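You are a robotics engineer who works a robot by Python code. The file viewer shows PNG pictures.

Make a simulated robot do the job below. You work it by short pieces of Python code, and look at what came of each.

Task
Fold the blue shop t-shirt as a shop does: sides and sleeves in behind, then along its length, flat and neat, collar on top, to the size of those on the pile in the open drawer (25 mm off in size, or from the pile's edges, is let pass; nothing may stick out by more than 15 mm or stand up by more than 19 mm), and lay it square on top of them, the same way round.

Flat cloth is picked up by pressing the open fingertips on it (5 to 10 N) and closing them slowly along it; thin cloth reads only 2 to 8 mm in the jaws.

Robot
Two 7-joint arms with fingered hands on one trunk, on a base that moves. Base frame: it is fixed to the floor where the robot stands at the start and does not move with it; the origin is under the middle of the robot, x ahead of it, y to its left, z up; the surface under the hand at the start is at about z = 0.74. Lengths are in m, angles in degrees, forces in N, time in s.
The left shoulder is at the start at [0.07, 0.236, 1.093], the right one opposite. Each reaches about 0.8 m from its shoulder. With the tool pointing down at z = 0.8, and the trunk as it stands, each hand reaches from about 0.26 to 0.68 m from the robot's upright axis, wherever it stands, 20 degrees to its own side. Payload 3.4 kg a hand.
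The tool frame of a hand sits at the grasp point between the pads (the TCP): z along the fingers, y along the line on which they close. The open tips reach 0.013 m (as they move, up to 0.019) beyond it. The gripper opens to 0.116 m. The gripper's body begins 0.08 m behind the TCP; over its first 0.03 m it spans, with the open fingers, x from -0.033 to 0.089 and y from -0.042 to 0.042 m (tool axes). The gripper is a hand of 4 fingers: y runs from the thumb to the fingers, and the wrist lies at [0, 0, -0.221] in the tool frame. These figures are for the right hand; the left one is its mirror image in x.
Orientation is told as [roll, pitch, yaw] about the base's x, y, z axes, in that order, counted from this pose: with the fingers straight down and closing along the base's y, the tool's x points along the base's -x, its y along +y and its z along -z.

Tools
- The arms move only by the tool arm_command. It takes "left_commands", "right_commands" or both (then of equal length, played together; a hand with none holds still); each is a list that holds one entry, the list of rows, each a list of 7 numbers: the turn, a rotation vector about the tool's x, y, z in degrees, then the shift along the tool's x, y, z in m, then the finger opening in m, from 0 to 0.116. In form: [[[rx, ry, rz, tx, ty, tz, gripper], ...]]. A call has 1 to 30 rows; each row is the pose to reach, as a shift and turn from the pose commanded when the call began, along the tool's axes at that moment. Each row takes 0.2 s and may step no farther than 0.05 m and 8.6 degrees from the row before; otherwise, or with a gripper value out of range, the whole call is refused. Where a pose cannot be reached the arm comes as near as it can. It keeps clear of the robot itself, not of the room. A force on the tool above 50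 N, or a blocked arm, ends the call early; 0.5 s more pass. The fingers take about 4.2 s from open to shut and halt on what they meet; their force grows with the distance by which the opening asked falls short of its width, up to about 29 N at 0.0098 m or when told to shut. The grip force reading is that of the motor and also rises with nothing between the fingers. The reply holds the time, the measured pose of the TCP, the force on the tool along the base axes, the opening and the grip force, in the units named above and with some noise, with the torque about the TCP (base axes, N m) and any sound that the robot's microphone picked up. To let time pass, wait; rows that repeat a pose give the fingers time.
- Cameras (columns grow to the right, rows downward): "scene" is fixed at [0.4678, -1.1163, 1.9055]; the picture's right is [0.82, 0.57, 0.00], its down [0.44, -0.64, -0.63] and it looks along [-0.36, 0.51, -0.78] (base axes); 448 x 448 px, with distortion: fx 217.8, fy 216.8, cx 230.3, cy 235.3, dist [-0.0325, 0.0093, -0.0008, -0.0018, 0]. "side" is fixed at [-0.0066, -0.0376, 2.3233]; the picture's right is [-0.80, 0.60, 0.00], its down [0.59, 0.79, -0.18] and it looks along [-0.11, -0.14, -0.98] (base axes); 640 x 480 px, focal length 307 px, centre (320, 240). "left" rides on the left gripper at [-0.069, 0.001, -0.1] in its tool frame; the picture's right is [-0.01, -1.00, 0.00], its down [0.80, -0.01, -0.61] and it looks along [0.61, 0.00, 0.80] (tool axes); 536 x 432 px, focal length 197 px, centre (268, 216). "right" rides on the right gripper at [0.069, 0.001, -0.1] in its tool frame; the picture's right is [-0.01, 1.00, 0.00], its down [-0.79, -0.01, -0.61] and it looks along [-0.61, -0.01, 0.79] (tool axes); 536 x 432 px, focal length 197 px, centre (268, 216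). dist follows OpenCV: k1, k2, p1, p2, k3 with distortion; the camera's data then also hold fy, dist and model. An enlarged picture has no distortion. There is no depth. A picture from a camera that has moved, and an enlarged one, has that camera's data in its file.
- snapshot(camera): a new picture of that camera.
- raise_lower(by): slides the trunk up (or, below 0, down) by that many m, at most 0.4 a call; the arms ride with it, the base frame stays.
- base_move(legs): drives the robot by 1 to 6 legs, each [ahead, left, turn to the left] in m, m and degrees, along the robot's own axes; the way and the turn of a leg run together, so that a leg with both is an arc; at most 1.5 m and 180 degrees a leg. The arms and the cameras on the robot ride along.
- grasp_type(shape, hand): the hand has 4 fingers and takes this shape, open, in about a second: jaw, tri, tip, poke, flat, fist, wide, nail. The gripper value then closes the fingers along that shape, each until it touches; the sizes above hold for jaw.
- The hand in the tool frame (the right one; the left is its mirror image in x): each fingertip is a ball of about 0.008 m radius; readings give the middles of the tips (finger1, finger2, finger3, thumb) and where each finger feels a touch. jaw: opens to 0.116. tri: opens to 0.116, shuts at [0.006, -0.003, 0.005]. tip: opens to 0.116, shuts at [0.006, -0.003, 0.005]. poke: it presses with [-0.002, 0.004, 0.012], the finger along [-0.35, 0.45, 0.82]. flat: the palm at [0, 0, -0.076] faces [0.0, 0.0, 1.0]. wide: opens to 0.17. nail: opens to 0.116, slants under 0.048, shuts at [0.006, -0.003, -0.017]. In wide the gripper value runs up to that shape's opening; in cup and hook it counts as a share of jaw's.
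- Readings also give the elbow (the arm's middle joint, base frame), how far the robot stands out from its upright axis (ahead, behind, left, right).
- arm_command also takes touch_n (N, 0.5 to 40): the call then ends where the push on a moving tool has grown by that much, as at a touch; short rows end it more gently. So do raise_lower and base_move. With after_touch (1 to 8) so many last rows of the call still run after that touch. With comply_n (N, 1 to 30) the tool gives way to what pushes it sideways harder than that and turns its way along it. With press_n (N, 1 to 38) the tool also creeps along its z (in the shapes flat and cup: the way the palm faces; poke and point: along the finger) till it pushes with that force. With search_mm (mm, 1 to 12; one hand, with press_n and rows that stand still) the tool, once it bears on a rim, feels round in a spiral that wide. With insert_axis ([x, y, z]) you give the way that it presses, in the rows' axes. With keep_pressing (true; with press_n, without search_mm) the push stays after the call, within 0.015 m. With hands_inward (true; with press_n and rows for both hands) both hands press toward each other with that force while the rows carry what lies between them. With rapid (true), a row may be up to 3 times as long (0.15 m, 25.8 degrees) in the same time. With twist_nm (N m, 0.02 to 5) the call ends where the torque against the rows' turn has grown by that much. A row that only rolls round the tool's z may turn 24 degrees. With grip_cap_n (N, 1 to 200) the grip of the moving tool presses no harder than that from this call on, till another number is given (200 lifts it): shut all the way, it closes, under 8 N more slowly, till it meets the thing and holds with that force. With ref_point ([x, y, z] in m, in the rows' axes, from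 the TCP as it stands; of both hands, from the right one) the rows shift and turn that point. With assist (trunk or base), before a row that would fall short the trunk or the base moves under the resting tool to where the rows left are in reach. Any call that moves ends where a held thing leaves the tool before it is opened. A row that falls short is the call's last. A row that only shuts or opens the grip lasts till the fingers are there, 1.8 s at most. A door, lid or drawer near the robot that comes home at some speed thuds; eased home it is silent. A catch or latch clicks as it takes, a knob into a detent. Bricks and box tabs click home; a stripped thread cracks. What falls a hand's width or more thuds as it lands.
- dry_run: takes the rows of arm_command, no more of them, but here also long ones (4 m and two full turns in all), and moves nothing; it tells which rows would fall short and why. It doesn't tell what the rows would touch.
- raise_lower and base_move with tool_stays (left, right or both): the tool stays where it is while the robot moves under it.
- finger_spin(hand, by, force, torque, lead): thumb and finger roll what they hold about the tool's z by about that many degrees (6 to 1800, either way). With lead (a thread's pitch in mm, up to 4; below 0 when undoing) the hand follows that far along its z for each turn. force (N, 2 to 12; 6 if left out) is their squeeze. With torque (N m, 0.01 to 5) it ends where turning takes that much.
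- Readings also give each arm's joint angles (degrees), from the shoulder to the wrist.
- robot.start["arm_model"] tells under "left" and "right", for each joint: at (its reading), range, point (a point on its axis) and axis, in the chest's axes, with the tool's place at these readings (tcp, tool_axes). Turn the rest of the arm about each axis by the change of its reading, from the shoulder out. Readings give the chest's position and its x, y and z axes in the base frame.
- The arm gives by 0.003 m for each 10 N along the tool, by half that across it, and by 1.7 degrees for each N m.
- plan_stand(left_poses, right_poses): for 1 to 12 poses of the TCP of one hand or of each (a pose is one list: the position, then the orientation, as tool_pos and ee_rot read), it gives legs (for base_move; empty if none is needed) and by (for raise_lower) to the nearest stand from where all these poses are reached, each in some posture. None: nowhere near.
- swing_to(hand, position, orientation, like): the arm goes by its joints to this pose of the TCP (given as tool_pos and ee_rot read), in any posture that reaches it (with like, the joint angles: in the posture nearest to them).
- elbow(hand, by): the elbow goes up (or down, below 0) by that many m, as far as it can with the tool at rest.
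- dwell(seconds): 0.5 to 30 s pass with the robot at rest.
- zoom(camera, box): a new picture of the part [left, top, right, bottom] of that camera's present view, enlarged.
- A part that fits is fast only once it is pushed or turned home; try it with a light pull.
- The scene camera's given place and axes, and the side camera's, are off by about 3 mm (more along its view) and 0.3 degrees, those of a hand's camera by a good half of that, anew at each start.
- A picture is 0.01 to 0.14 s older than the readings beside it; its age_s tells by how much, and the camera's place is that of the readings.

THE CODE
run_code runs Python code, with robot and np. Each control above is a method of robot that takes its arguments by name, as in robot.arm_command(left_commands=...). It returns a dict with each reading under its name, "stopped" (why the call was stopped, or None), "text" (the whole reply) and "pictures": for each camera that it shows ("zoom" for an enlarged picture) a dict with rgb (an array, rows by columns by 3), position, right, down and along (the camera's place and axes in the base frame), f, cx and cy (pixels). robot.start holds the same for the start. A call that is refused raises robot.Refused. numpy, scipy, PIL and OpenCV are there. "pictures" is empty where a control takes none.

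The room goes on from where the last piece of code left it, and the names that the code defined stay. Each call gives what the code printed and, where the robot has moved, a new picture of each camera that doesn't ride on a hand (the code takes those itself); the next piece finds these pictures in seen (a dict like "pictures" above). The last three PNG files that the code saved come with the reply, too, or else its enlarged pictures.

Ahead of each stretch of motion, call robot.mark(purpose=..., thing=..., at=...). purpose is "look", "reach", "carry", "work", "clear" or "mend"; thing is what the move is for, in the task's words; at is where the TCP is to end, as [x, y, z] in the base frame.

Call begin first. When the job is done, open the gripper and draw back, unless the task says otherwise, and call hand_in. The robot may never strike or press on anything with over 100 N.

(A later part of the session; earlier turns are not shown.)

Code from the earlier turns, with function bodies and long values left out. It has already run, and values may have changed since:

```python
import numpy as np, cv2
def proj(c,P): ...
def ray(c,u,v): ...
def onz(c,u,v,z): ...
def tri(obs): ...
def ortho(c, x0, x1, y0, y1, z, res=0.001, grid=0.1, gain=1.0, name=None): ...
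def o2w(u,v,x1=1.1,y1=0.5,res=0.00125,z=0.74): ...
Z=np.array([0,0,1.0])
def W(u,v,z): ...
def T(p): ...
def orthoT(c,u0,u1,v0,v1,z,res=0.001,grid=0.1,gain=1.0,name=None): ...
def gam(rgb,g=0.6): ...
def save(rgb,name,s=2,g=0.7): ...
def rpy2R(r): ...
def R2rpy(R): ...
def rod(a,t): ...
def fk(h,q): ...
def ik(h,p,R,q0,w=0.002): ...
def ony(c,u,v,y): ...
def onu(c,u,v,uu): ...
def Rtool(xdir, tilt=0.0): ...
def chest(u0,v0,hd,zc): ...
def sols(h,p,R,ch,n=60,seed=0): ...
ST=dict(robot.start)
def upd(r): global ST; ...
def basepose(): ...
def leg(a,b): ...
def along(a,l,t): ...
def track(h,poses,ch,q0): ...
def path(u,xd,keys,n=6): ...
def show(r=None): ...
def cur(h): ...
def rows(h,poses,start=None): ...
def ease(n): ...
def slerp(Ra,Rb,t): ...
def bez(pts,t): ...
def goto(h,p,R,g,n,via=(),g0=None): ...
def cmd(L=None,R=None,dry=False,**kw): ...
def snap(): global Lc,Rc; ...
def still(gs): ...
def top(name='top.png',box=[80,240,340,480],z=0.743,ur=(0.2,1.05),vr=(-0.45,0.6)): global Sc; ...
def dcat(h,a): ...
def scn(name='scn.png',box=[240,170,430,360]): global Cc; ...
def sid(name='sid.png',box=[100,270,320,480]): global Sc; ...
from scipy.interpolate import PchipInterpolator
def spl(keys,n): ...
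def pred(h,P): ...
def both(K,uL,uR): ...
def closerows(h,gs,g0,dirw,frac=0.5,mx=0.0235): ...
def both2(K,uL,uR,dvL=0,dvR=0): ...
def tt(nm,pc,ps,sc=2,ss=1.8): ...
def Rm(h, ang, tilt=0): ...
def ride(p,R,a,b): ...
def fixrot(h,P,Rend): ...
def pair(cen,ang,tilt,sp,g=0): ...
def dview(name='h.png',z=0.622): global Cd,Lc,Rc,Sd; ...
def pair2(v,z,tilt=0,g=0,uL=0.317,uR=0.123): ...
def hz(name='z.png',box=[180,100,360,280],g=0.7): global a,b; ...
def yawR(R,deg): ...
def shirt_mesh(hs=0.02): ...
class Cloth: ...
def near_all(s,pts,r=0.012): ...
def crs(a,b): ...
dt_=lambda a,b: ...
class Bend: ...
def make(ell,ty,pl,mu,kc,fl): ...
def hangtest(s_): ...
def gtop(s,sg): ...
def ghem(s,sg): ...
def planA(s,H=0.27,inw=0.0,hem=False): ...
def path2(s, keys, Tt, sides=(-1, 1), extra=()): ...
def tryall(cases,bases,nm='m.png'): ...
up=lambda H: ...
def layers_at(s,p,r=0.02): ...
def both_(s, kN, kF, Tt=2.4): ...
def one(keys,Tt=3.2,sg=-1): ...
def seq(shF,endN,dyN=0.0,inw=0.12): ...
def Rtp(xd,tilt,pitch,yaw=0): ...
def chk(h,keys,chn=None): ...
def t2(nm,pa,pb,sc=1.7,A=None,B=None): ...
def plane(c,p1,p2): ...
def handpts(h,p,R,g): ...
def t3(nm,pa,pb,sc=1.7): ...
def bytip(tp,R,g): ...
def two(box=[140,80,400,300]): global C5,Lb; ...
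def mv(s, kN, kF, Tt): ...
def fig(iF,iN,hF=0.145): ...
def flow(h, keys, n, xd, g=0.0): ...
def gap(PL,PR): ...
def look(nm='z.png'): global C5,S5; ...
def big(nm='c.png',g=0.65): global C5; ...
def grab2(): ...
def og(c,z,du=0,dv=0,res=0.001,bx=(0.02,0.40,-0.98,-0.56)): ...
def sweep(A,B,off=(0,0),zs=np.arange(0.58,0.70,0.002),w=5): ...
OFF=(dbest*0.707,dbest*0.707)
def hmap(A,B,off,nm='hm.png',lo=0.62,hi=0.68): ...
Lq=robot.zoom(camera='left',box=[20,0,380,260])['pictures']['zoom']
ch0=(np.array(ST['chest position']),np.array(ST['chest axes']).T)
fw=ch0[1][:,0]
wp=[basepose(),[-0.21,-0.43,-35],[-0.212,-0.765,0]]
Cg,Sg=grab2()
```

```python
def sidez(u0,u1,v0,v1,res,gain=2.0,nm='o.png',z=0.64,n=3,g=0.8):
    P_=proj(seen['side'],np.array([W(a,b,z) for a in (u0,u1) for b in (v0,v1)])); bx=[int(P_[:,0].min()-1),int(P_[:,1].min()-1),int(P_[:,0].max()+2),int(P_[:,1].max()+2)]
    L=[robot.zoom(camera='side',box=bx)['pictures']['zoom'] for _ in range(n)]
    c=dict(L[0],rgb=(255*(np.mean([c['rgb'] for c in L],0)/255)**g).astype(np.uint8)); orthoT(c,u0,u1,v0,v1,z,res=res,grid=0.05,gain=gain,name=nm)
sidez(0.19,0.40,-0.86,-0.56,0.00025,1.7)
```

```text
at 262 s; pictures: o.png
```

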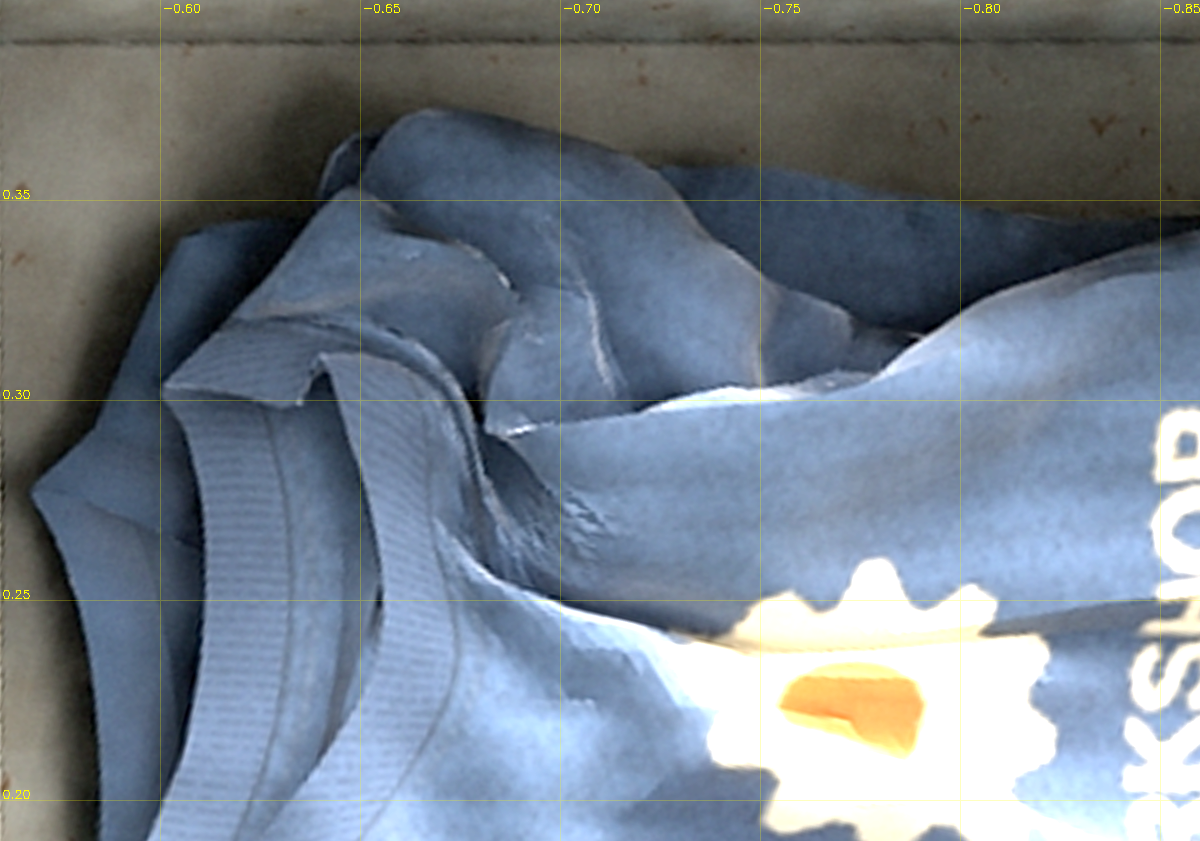

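```python
robot.mark(purpose='mend',thing='blue shop t-shirt',at=list(W(0.122,-0.872,0.70)))
PL=goto('left',W(0.122,-0.868,0.765),Rtool(1,0),0.034,15,via=[W(0.11,-0.7,0.79)],g0=0.053)
PR=goto('right',W(0.303,-0.868,0.765),Rtool(-1,0),0.034,15,via=[W(0.31,-0.85,0.83)],g0=0.012)
pred('left',PL); pred('right',PR); print(gap(PL,PR)); tx=cmd(PL,PR,dry=True)['text']; print(tx[:300])
chn=(np.array(ST['chest position'])-Z*0.07,np.array(ST['chest axes']).T)
assert tx.startswith('every row')
r=cmd(PL,PR); r=upd(robot.raise_lower(by=-0.07)); show()
```

```text
left elbow u max 0.097 err 0.0 last q [ 61.  -2. -90.  91.  61. -92.  -0.] [ 0.095 -0.564  0.991]
right elbow u max 0.138 err 0.0 last q [  91.   25. -117.   83.  -85.   64.  149.] [ 0.138 -1.089  1.116]
[0.159, 0.154, 0.154, 0.152, 0.144, 0.141, 0.131, 0.11, 0.094, 0.085, 0.062, 0.043, 0.04, 0.038, 0.037]
every row is in reach
left fingertips at the last pose, as now bent (base frame): [[-0.232, -0.878, 0.76], [-0.197, -0.892, 0.76], [-0.171, -0.827, 0.76], [-0.207, -0.813, 0.76]]
right fingertips at the last pose, as now bent (base frame): [[-0.046, -0.898, 0.761], [-0.01, -0.912, 0.76], [-0.02, -0.
t 268.1 stopped None base [-0.205 -0.777  2.2  ] chest z 1.0523 out [0.55, 0.26, 0.29, 0.41]
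left T [ 0.1222 -0.8675  0.6959] rot [-0.1, 0.2, 158.7] F [0.1 0.5 0.2] w 0.0337 gf 0.1 elb [ 0.095 -0.563  0.921] q [ 61.  -2. -89.  92.  61. -92.   0.]
right T [ 0.3033 -0.8675  0.6965] rot [0.2, -0.1, -21.2] F [ 0.7 -0.6  1. ] w 0.033 gf 0.0 elb [ 0.138 -1.091  1.048] q [  92.   25. -116.   84.  -86.   64.  150.]
at 268 s; pictures: scene, side
```

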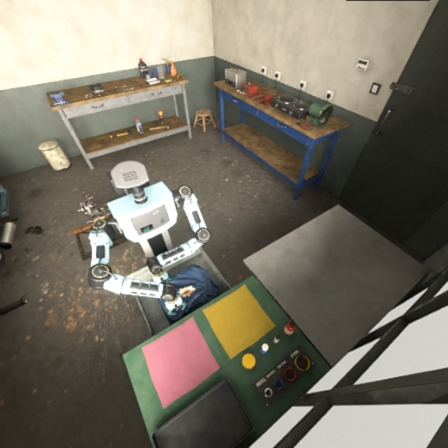

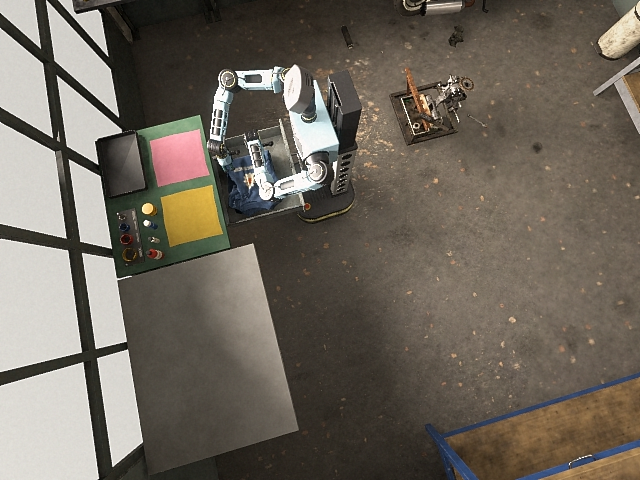

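```python
robot.mark(purpose='mend',thing='blue shop t-shirt',at=list(W(0.115,-0.897,0.641)))
PL=goto('left',W(0.115,-0.897,0.644),Rtool(1,0),0.034,8,via=[W(0.122,-0.868,0.664),W(0.118,-0.885,0.654)])
PR=goto('right',W(0.310,-0.897,0.644),Rtool(-1,0),0.034,8,via=[W(0.303,-0.868,0.664),W(0.307,-0.885,0.654)])
r=cmd(PL,PR); show()
r=upd(robot.arm_command(left_commands=still([0.034]*6),right_commands=still([0.034]*6),press_n=8)); show()
hz(box=[120,40,420,300]); dview(z=0.635)
```

```text
t 270.3 stopped None base [-0.205 -0.777  2.2  ] chest z 1.0524 out [0.56, 0.26, 0.3, 0.41]
left T [ 0.1144 -0.8967  0.6444] rot [0.2, -0.2, 158.8] F [0.9 2.2 3.4] w 0.0333 gf 0.1 elb [ 0.079 -0.595  0.903] q [ 56.  -8. -94.  80.  57. -86.  -2.]
right T [ 0.3091 -0.8963  0.6437] rot [0.2, -0.1, -21.2] F [-0.5  1.3  3.3] w 0.0333 gf 0.0 elb [ 0.134 -1.096  1.019] q [  86.   26. -118.   79.  -88.   59.  145.]
t 272.2 stopped None base [-0.205 -0.777  2.2  ] chest z 1.0525 out [0.56, 0.26, 0.3, 0.41]
left T [ 0.1146 -0.8964  0.6423] rot [0.3, -0.2, 158.7] F [0.6 2.3 8.4] w 0.0356 gf 0.1 elb [ 0.079 -0.595  0.902] q [ 56.  -8. -94.  80.  57. -86.  -2.]
right T [ 0.3091 -0.8963  0.6421] rot [0.0, 0.1, -21.3] F [-0.1  1.9  8.5] w 0.0314 gf 0.1 elb [ 0.135 -1.094  1.018] q [  85.   26. -118.   78.  -88.   59.  145.]
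at 273 s; pictures: scene, side, z.png, h.png
```

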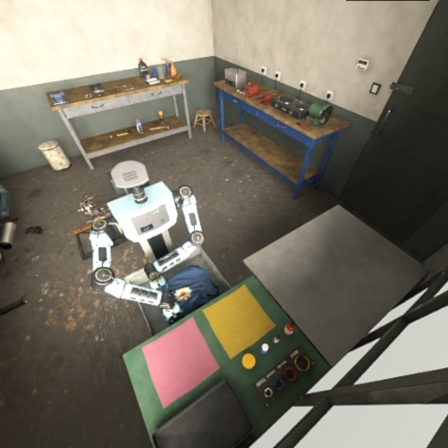

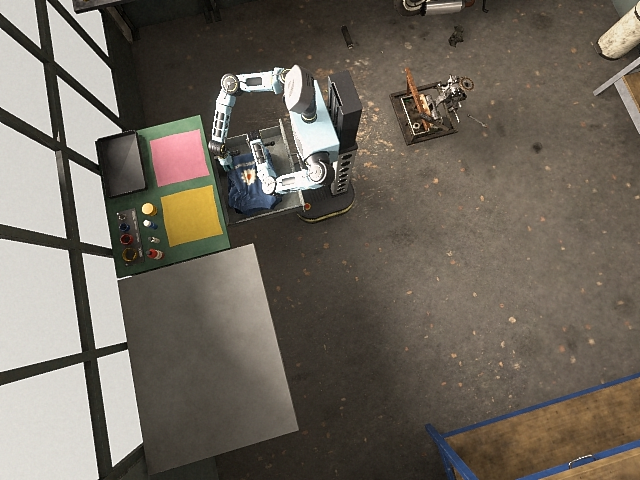

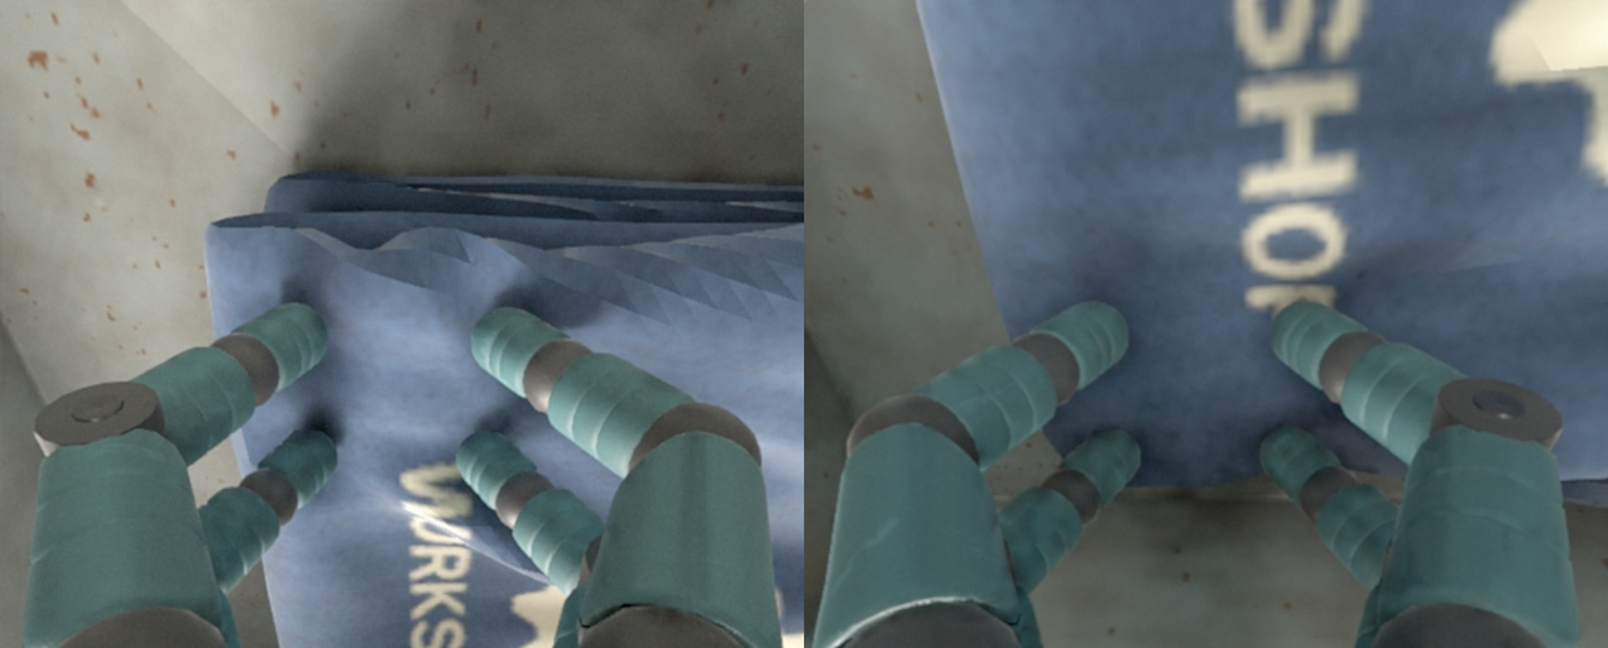

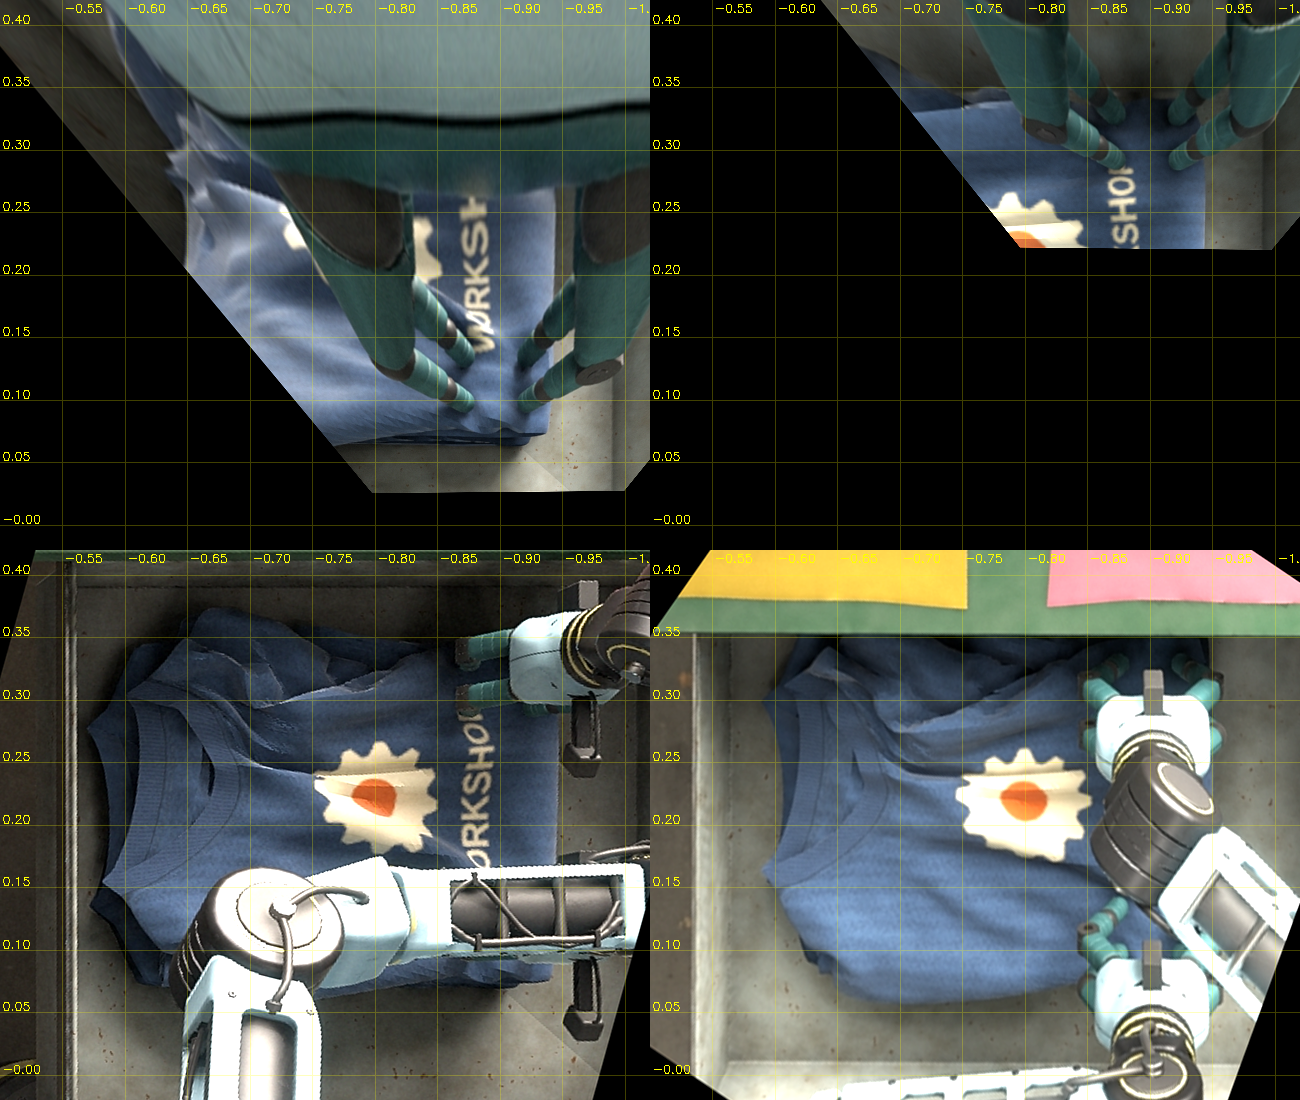

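```python
Cg,Sg=grab2(); H_,q_=hmap(Cg,Sg,OFF); sidez(0.19,0.40,-0.86,-0.56,0.0003,1.7)
```

```text
at 280 s; pictures: hm.png, o.png
```

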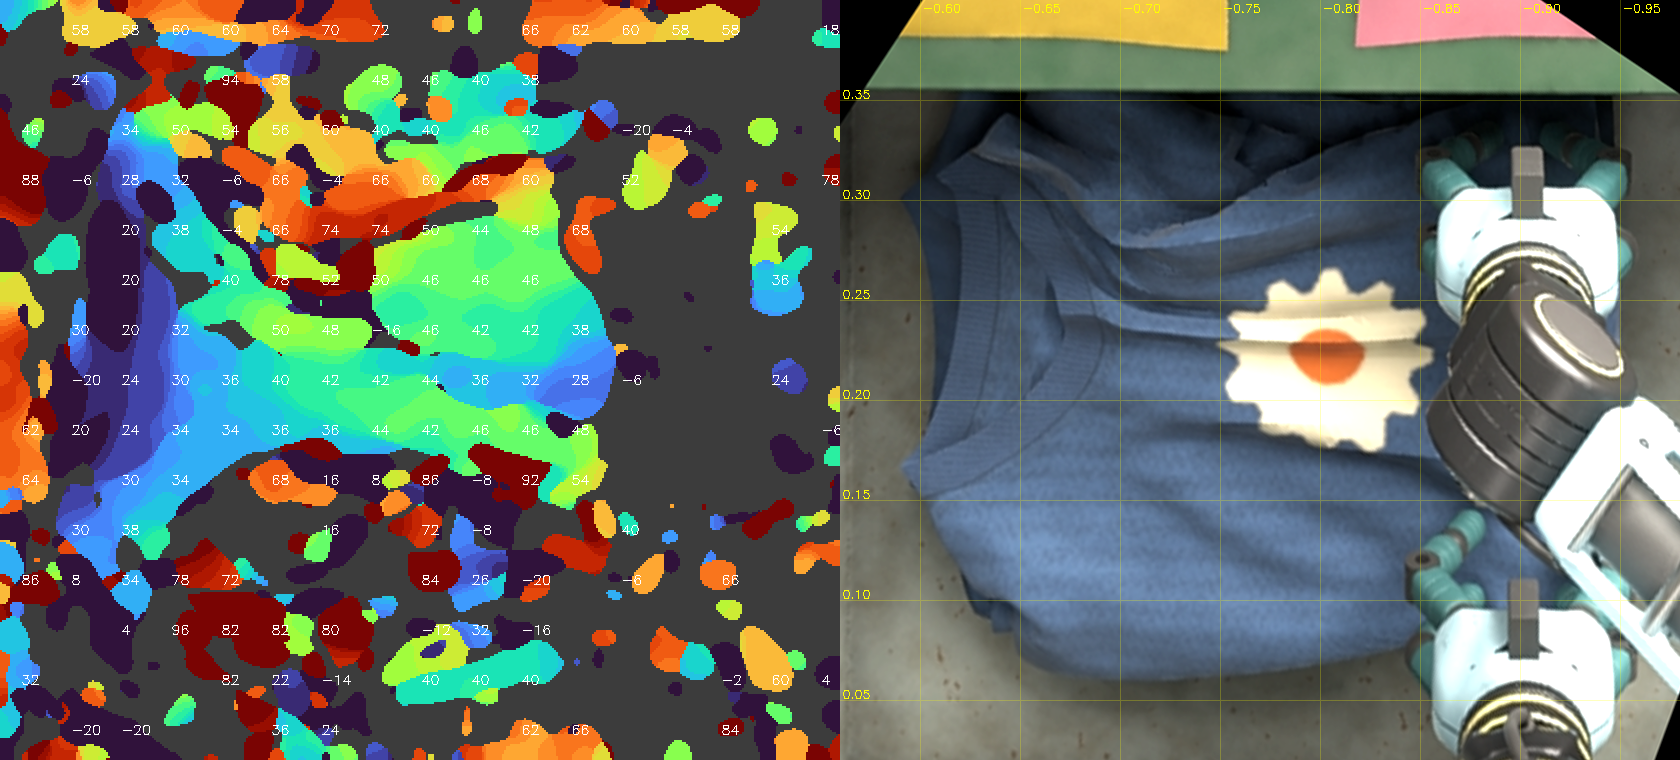

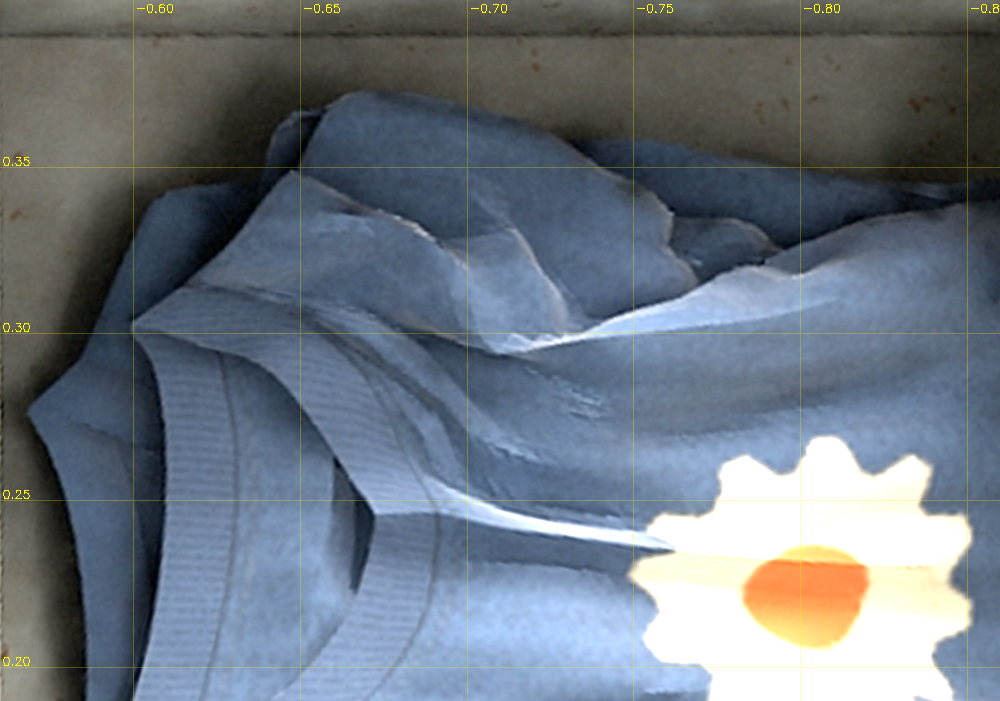

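```python
RLp=Rtp(1,0,-18)
robot.mark(purpose='mend',thing='blue shop t-shirt',at=list(W(0.34,-0.69,0.725)))
PL=goto('left',W(0.335,-0.688,0.735),RLp,0.034,13,via=[W(0.114,-0.89,0.73),W(0.14,-0.70,0.75)])
p0_,R0_=cur('right'); PR=goto('right',p0_+Z*0.003,R0_,0.034,13)
pred('left',PL); print(gap(PL,PR)); tx=cmd(PL,PR,dry=True)['text']; print(tx[:200]); assert tx.startswith('every row')
r=cmd(PL,PR); r=upd(robot.grasp_type(shape='poke',hand='left')); show(); print(r['left_fingertips'])
look(); hz(box=[120,40,420,300],name='l.png')
```

```text
left elbow u max 0.1 err 0.0 last q [ 71.  25. -85.  89.  57. -78. -27.] [ 0.096 -0.436  0.971]
[0.054, 0.053, 0.055, 0.056, 0.064, 0.057, 0.062, 0.079, 0.092, 0.098, 0.109, 0.115, 0.117]
every row is in reach
left fingertips at the last pose, as now bent (base frame): [[0.037, -0.781, 0.723], [0.071, -0.794, 0.735], [0.089, -0.748, 0.735], [0.055, -0.734, 0.723]]
right fingertips at t
t 286.4 stopped None base [-0.205 -0.777  2.2  ] chest z 1.052 out [0.56, 0.26, 0.39, 0.41]
left T [ 0.3342 -0.6894  0.733 ] rot [0.0, 18.0, 158.5] F [-0.1  0.4  0.3] w 0.0 gf 0.2 elb [ 0.097 -0.436  0.968] q [ 70.  26. -84.  90.  56. -79. -26.]
right T [ 0.3095 -0.8976  0.6422] rot [-0.3, 0.3, -21.3] F [ 0.3 -0.7  4. ] w 0.0241 gf 0.6 elb [ 0.135 -1.095  1.018] q [  86.   26. -118.   78.  -88.   60.  145.]
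[[-0.0193, 0.0136, -0.0162], [0.0194, 0.0121, -0.0178], [0.0195, -0.0127, -0.019], [-0.0035, 0.0009, 0.0047]]
at 286 s; pictures: scene, side, z.png, l.png
```

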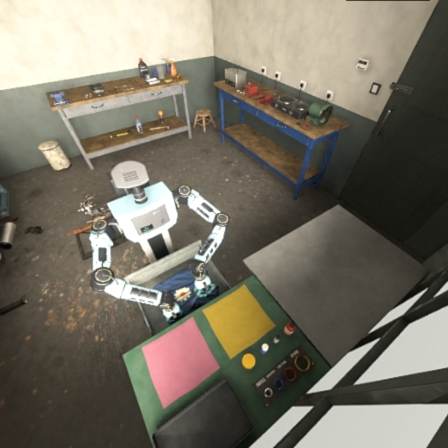

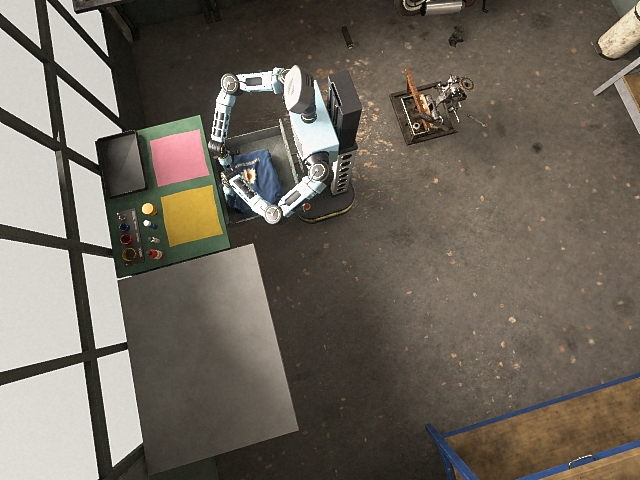

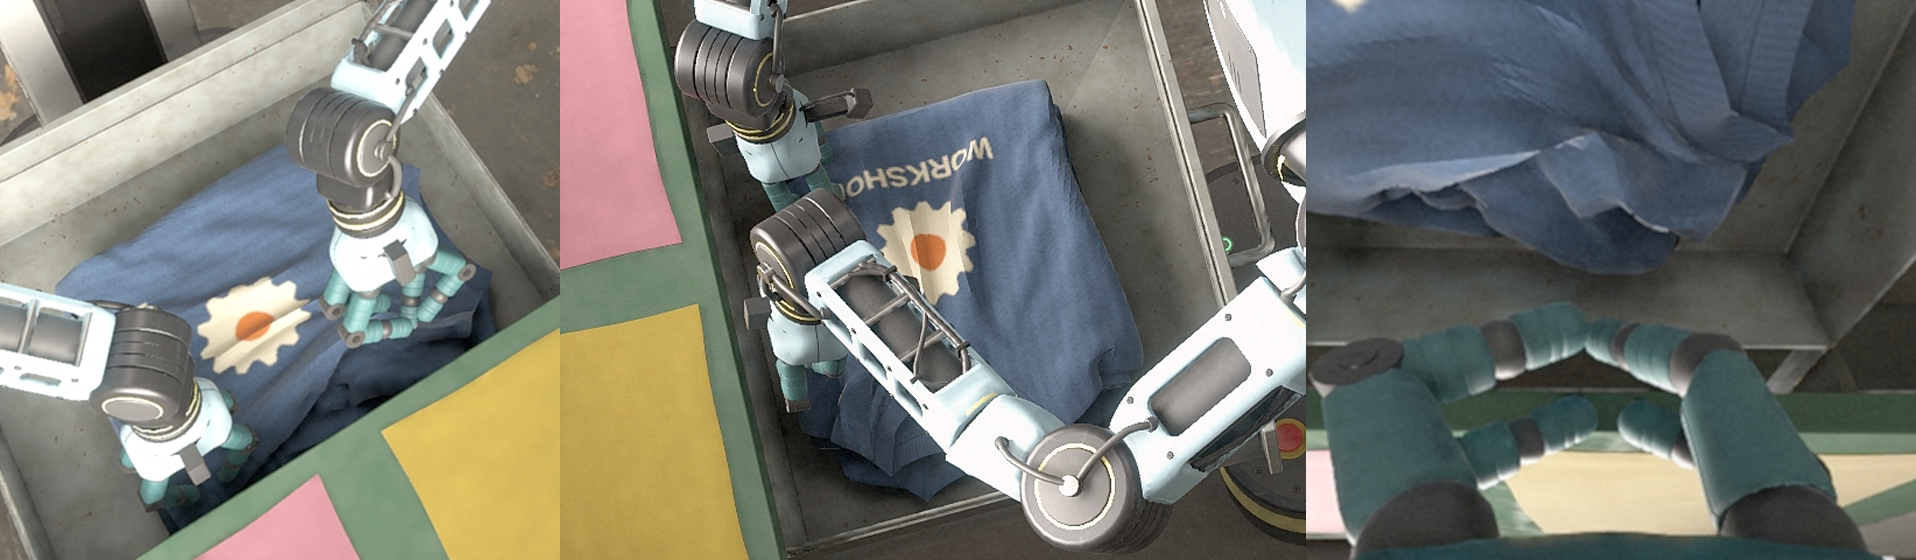

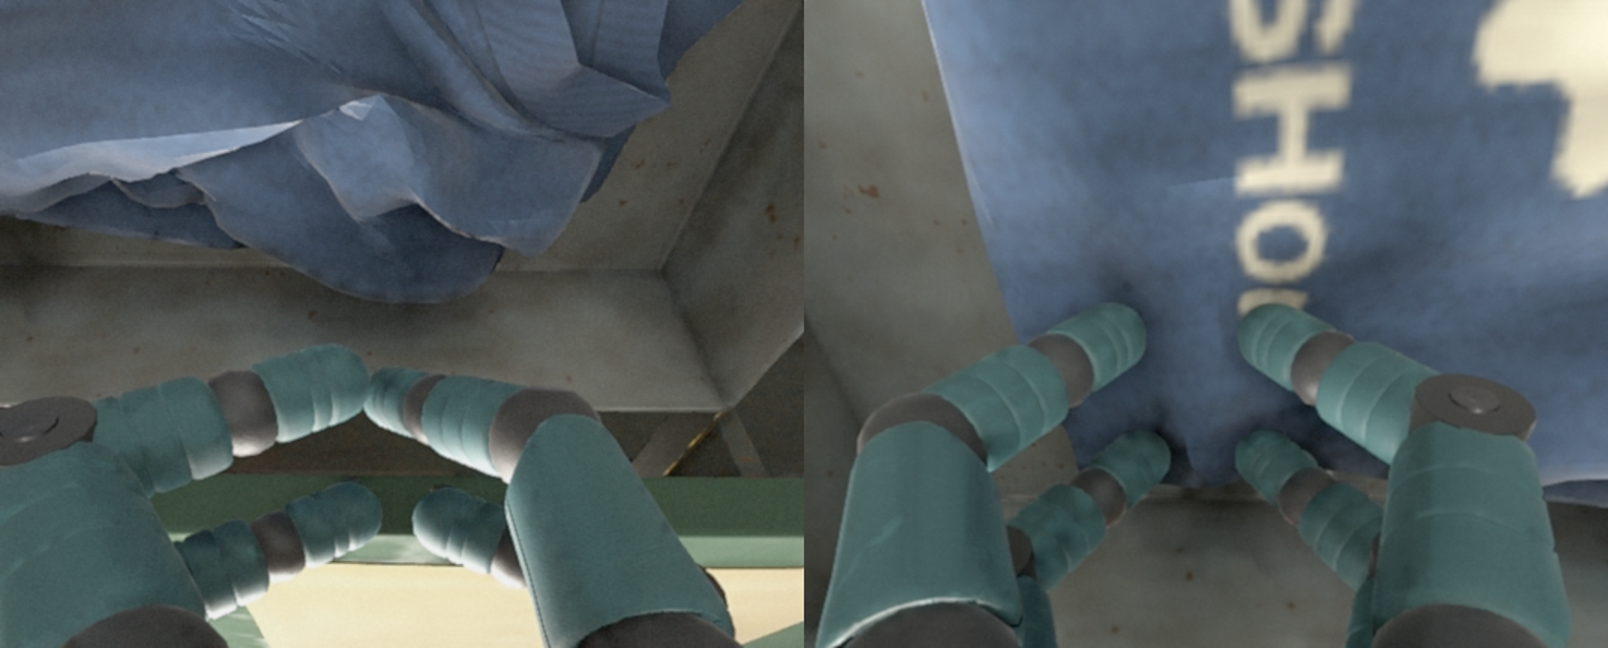

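```python
RLp=Rtp(1,0,-15)
ks=[T(cur('left')[0]),(0.352,-0.69,0.70),(0.360,-0.69,0.668),(0.358,-0.691,0.654),(0.346,-0.699,0.6485),(0.330,-0.711,0.647)]
K=PchipInterpolator([0,0.2,0.4,0.55,0.75,1],np.array(ks))(ease(14)); R0_=cur('left')[1]
PL=[(W(*k),slerp(R0_,RLp,min(1,(i+1)/4)),0.0) for i,k in enumerate(K)]
robot.mark(purpose='mend',thing='blue shop t-shirt',at=list(PL[-1][0]))
r=cmd(PL,None,touch_n=9); show()
def lz(nm='l.png',box=[100,20,440,290]):
    c=robot.zoom(camera='left',box=box)['pictures']['zoom']; save(c['rgb'],nm,1.8,0.6); return c
Lq=lz(); orthoT(Lq,0.25,0.42,-0.84,-0.58,0.64,res=0.0003,grid=0.05,gain=1.9,name='o.png');
```

```text
t 291.8 stopped None base [-0.205 -0.777  2.2  ] chest z 1.0522 out [0.56, 0.26, 0.35, 0.41]
left T [ 0.3312 -0.7112  0.647 ] rot [0.0, 15.3, 158.9] F [0.8 0.8 1. ] w 0.0 gf 0.1 elb [ 0.095 -0.473  0.935] q [ 64.  18. -89.  77.  53. -71. -27.]
right T [ 0.3095 -0.8976  0.6422] rot [-0.3, 0.3, -21.2] F [ 0.2 -0.9  3.6] w 0.0241 gf 0.8 elb [ 0.135 -1.095  1.018] q [  86.   26. -118.   78.  -88.   60.  145.]
at 292 s; pictures: scene, side, l.png, o.png
```

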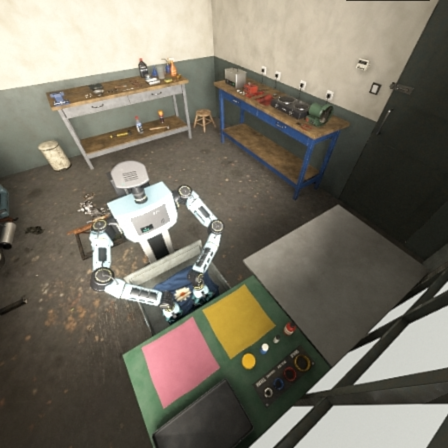

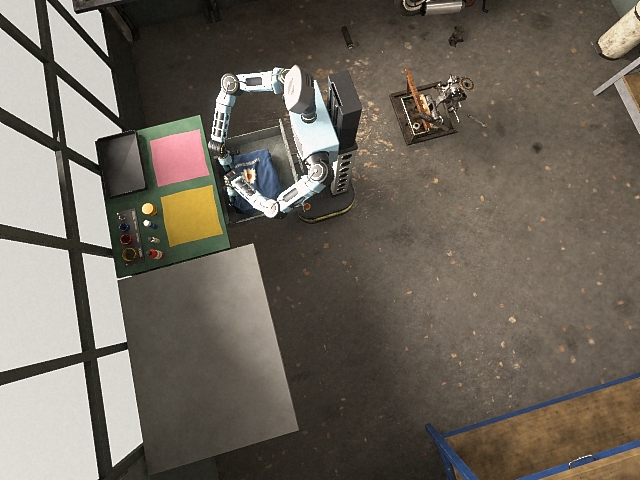

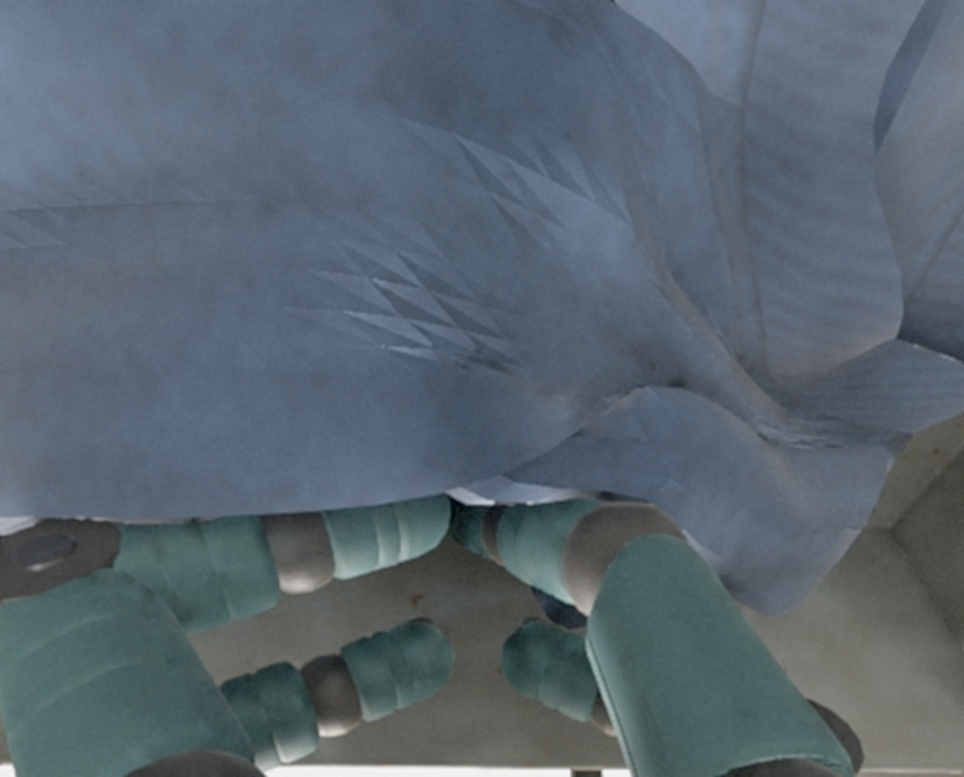

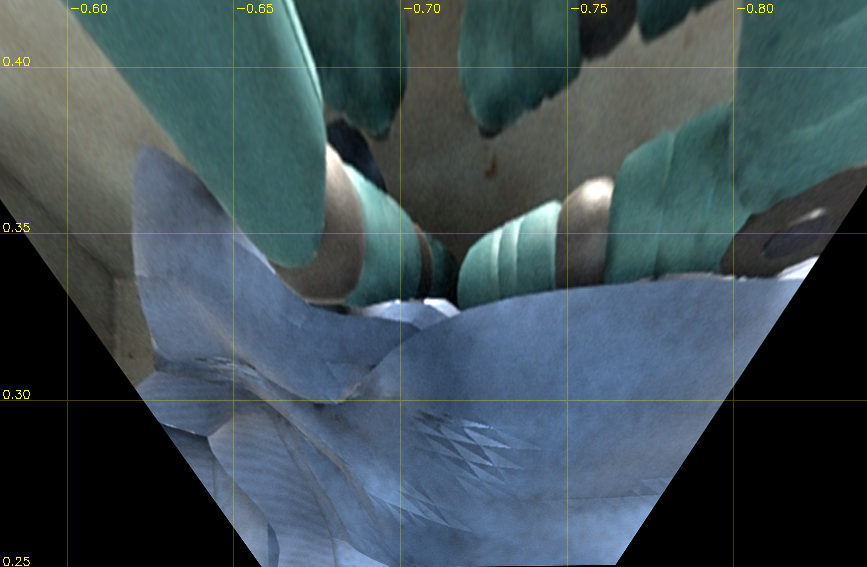

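```python
PL=goto('left',W(0.327,-0.713,0.639),RLp,0.0,4)
r=cmd(PL,None,touch_n=6); show()
PL=goto('left',W(0.325,-0.715,0.76),Rtp(1,0,-5),0.0,8,via=[W(0.331,-0.713,0.70)])
robot.mark(purpose='mend',thing='blue shop t-shirt',at=list(PL[-1][0]))
r=cmd(PL,None); show()
Lq=lz(box=[110,0,430,240]); orthoT(Lq,0.22,0.42,-0.86,-0.57,0.64,res=0.0003,grid=0.05,gain=1.9,name='o.png'); big()
```

```text
t 293.5 stopped stopped in row 4 (left hand): the force on the tool changed by as much as was asked; the commanded pose now lies on the row's line, as far along as the tool got base [-0.205 -0.777  2.2  ] chest z 1.0521 out [0.56, 0.26, 0.35, 0.41]
left T [ 0.3287 -0.7113  0.6441] rot [-0.3, 14.9, 158.8] F [1.5 0.6 3.4] w 0.0 gf 0.1 elb [ 0.096 -0.474  0.934] q [ 64.  17. -89.  76.  53. -71. -27.]
right T [ 0.3094 -0.8976  0.6424] rot [-0.3, 0.3, -21.2] F [ 0.1 -0.5  3.5] w 0.0238 gf 0.3 elb [ 0.135 -1.095  1.018] q [  86.   26. -118.   78.  -88.   60.  145.]
t 295.7 stopped None base [-0.205 -0.777  2.2  ] chest z 1.0521 out [0.57, 0.26, 0.36, 0.41]
left T [ 0.3253 -0.7153  0.759 ] rot [0.4, 5.0, 158.7] F [ 0.1  0.1 -0.1] w 0.0 gf 0.0 elb [ 0.113 -0.475  0.979] q [ 73.  17. -79.  78.  69. -89. -33.]
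right T [ 0.3094 -0.8973  0.6424] rot [-0.2, 0.2, -21.2] F [ 0.  -0.9  3.8] w 0.0238 gf 0.9 elb [ 0.135 -1.095  1.019] q [  86.   26. -118.   78.  -88.   60.  145.]
at 296 s; pictures: scene, side, l.png, o.png, c.png
```

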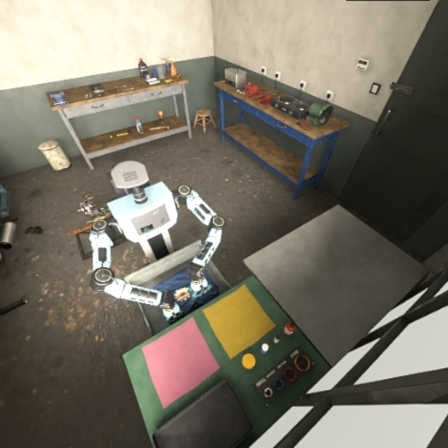

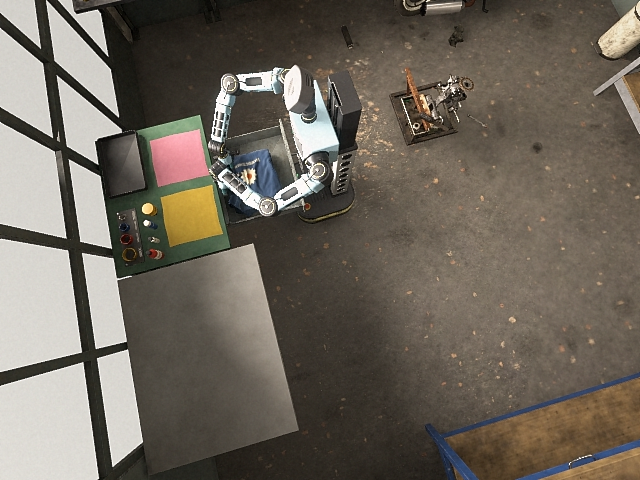

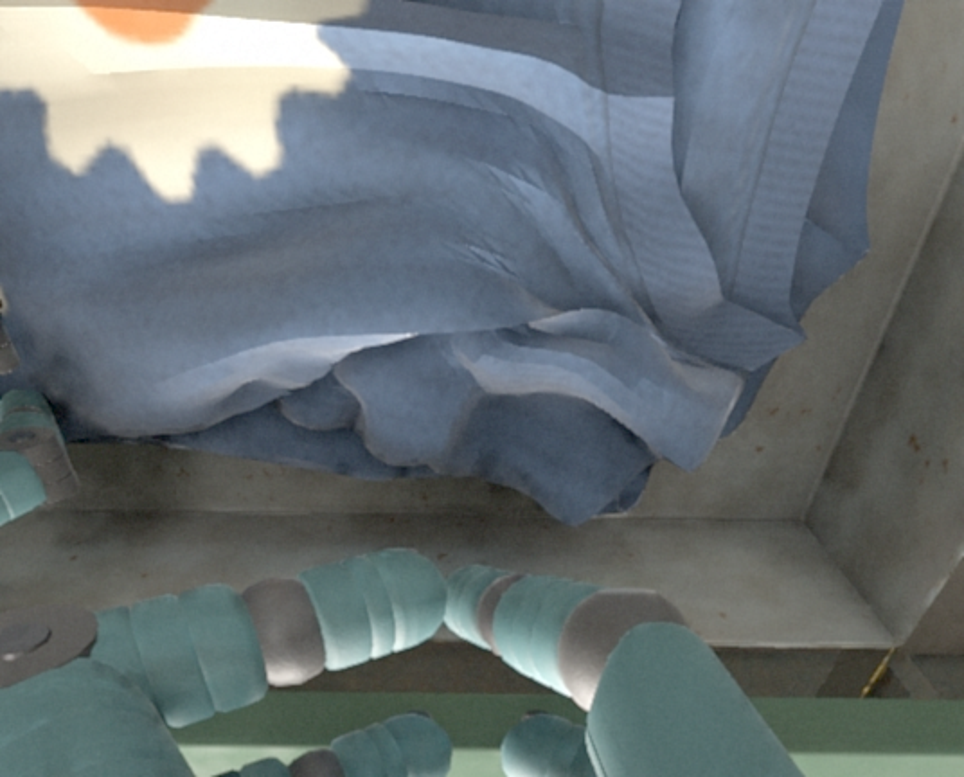

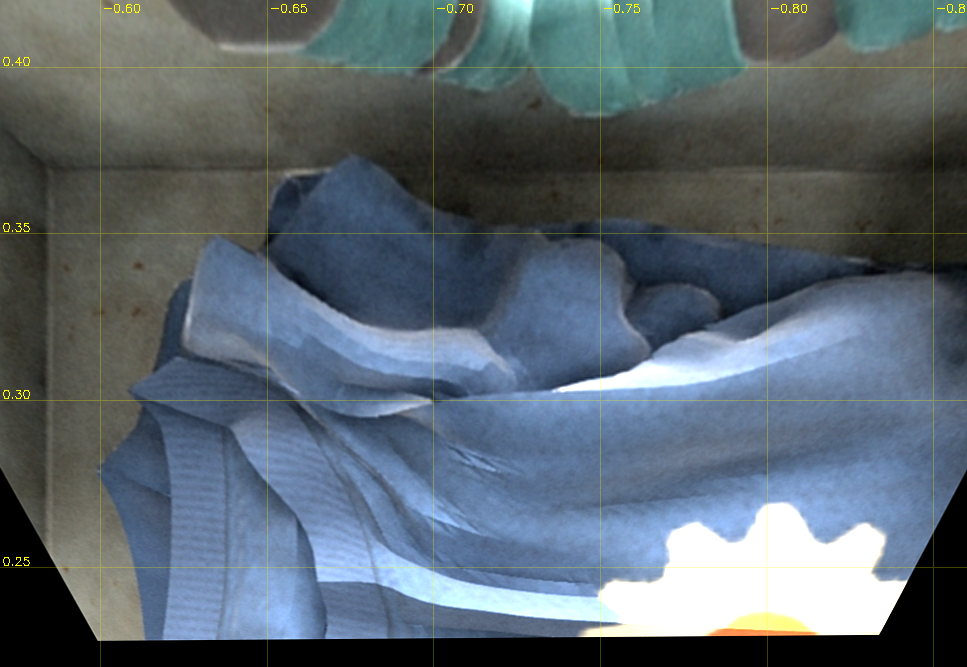

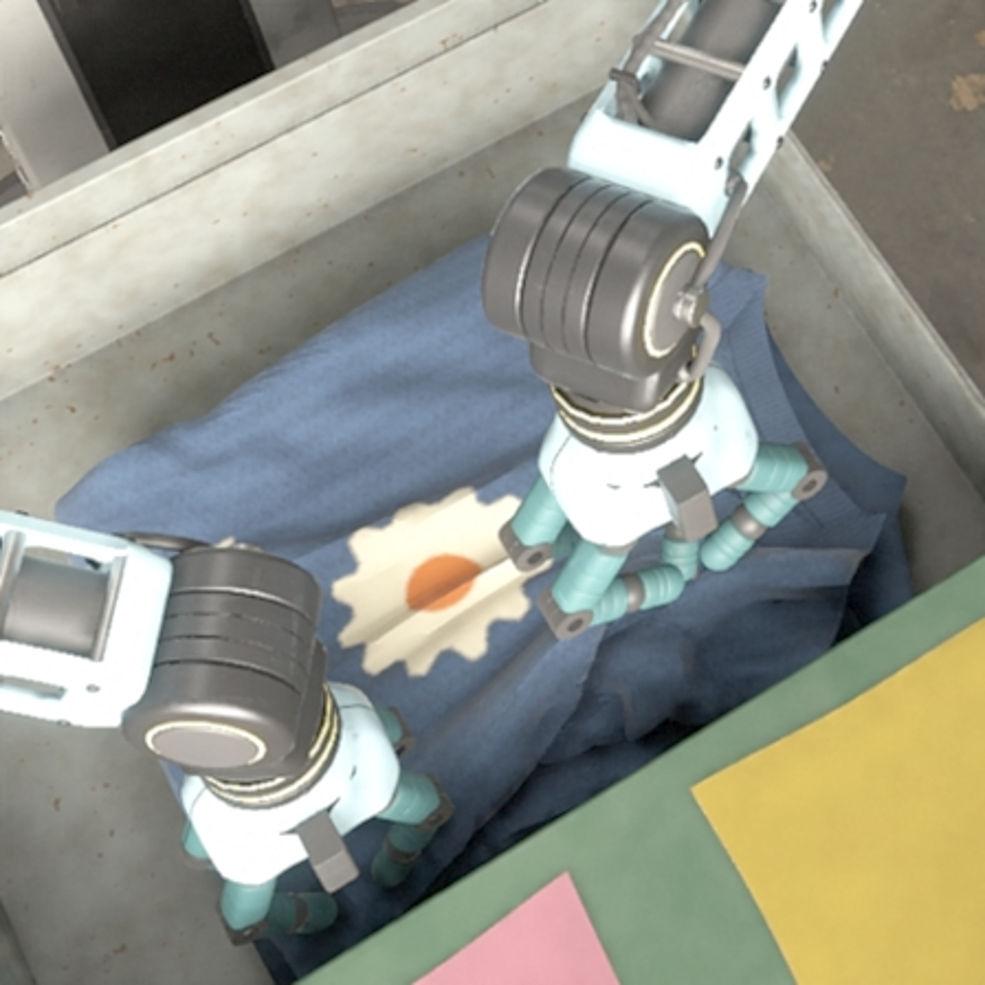

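```python
RLp=Rtp(1,0,-18)
ks=[T(cur('left')[0]),(0.352,-0.682,0.705),(0.365,-0.673,0.668),(0.364,-0.672,0.648),(0.353,-0.678,0.6435),(0.337,-0.688,0.6435)]
K=PchipInterpolator([0,0.2,0.38,0.55,0.75,1],np.array(ks))(ease(15)); R0_=cur('left')[1]
PL=[(W(*k),slerp(R0_,RLp,min(1,(i+1)/4)),0.0) for i,k in enumerate(K)]
robot.mark(purpose='mend',thing='blue shop t-shirt',at=list(PL[-1][0]))
r=cmd(PL,None); show()
PL=goto('left',W(0.30,-0.715,0.765),Rtp(1,0,0),0.0,8,via=[W(0.34,-0.69,0.71)])
r=cmd(PL,None); show()
Lq=lz(box=[110,0,430,240]); orthoT(Lq,0.22,0.42,-0.86,-0.57,0.64,res=0.0003,grid=0.05,gain=1.9,name='o.png'); big()
```

```text
t 299.9 stopped None base [-0.205 -0.777  2.2  ] chest z 1.0524 out [0.57, 0.26, 0.38, 0.41]
left T [ 0.3366 -0.6873  0.6439] rot [-0.1, 18.0, 158.6] F [0.6 1.  0.5] w 0.0 gf 0.1 elb [ 0.087 -0.452  0.931] q [ 62.  22. -88.  80.  49. -69. -28.]
right T [ 0.3094 -0.8972  0.6425] rot [-0.3, 0.2, -21.2] F [ 0.3 -1.   3.3] w 0.0238 gf 0.9 elb [ 0.135 -1.095  1.019] q [  86.   26. -118.   78.  -88.   60.  145.]
t 302.1 stopped None base [-0.205 -0.777  2.2  ] chest z 1.0524 out [0.56, 0.26, 0.36, 0.41]
left T [ 0.2997 -0.7151  0.7642] rot [-0.4, -0.1, 158.7] F [-0.   0.1 -0.4] w 0.0 gf 0.0 elb [ 0.113 -0.473  0.98 ] q [ 73.  17. -79.  79.  73. -93. -32.]
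right T [ 0.3094 -0.8972  0.6424] rot [-0.2, 0.2, -21.2] F [ 0.5 -0.8  3.6] w 0.0238 gf 0.7 elb [ 0.135 -1.095  1.019] q [  86.   26. -118.   78.  -88.   60.  145.]
at 302 s; pictures: scene, side, l.png, o.png, c.png
```

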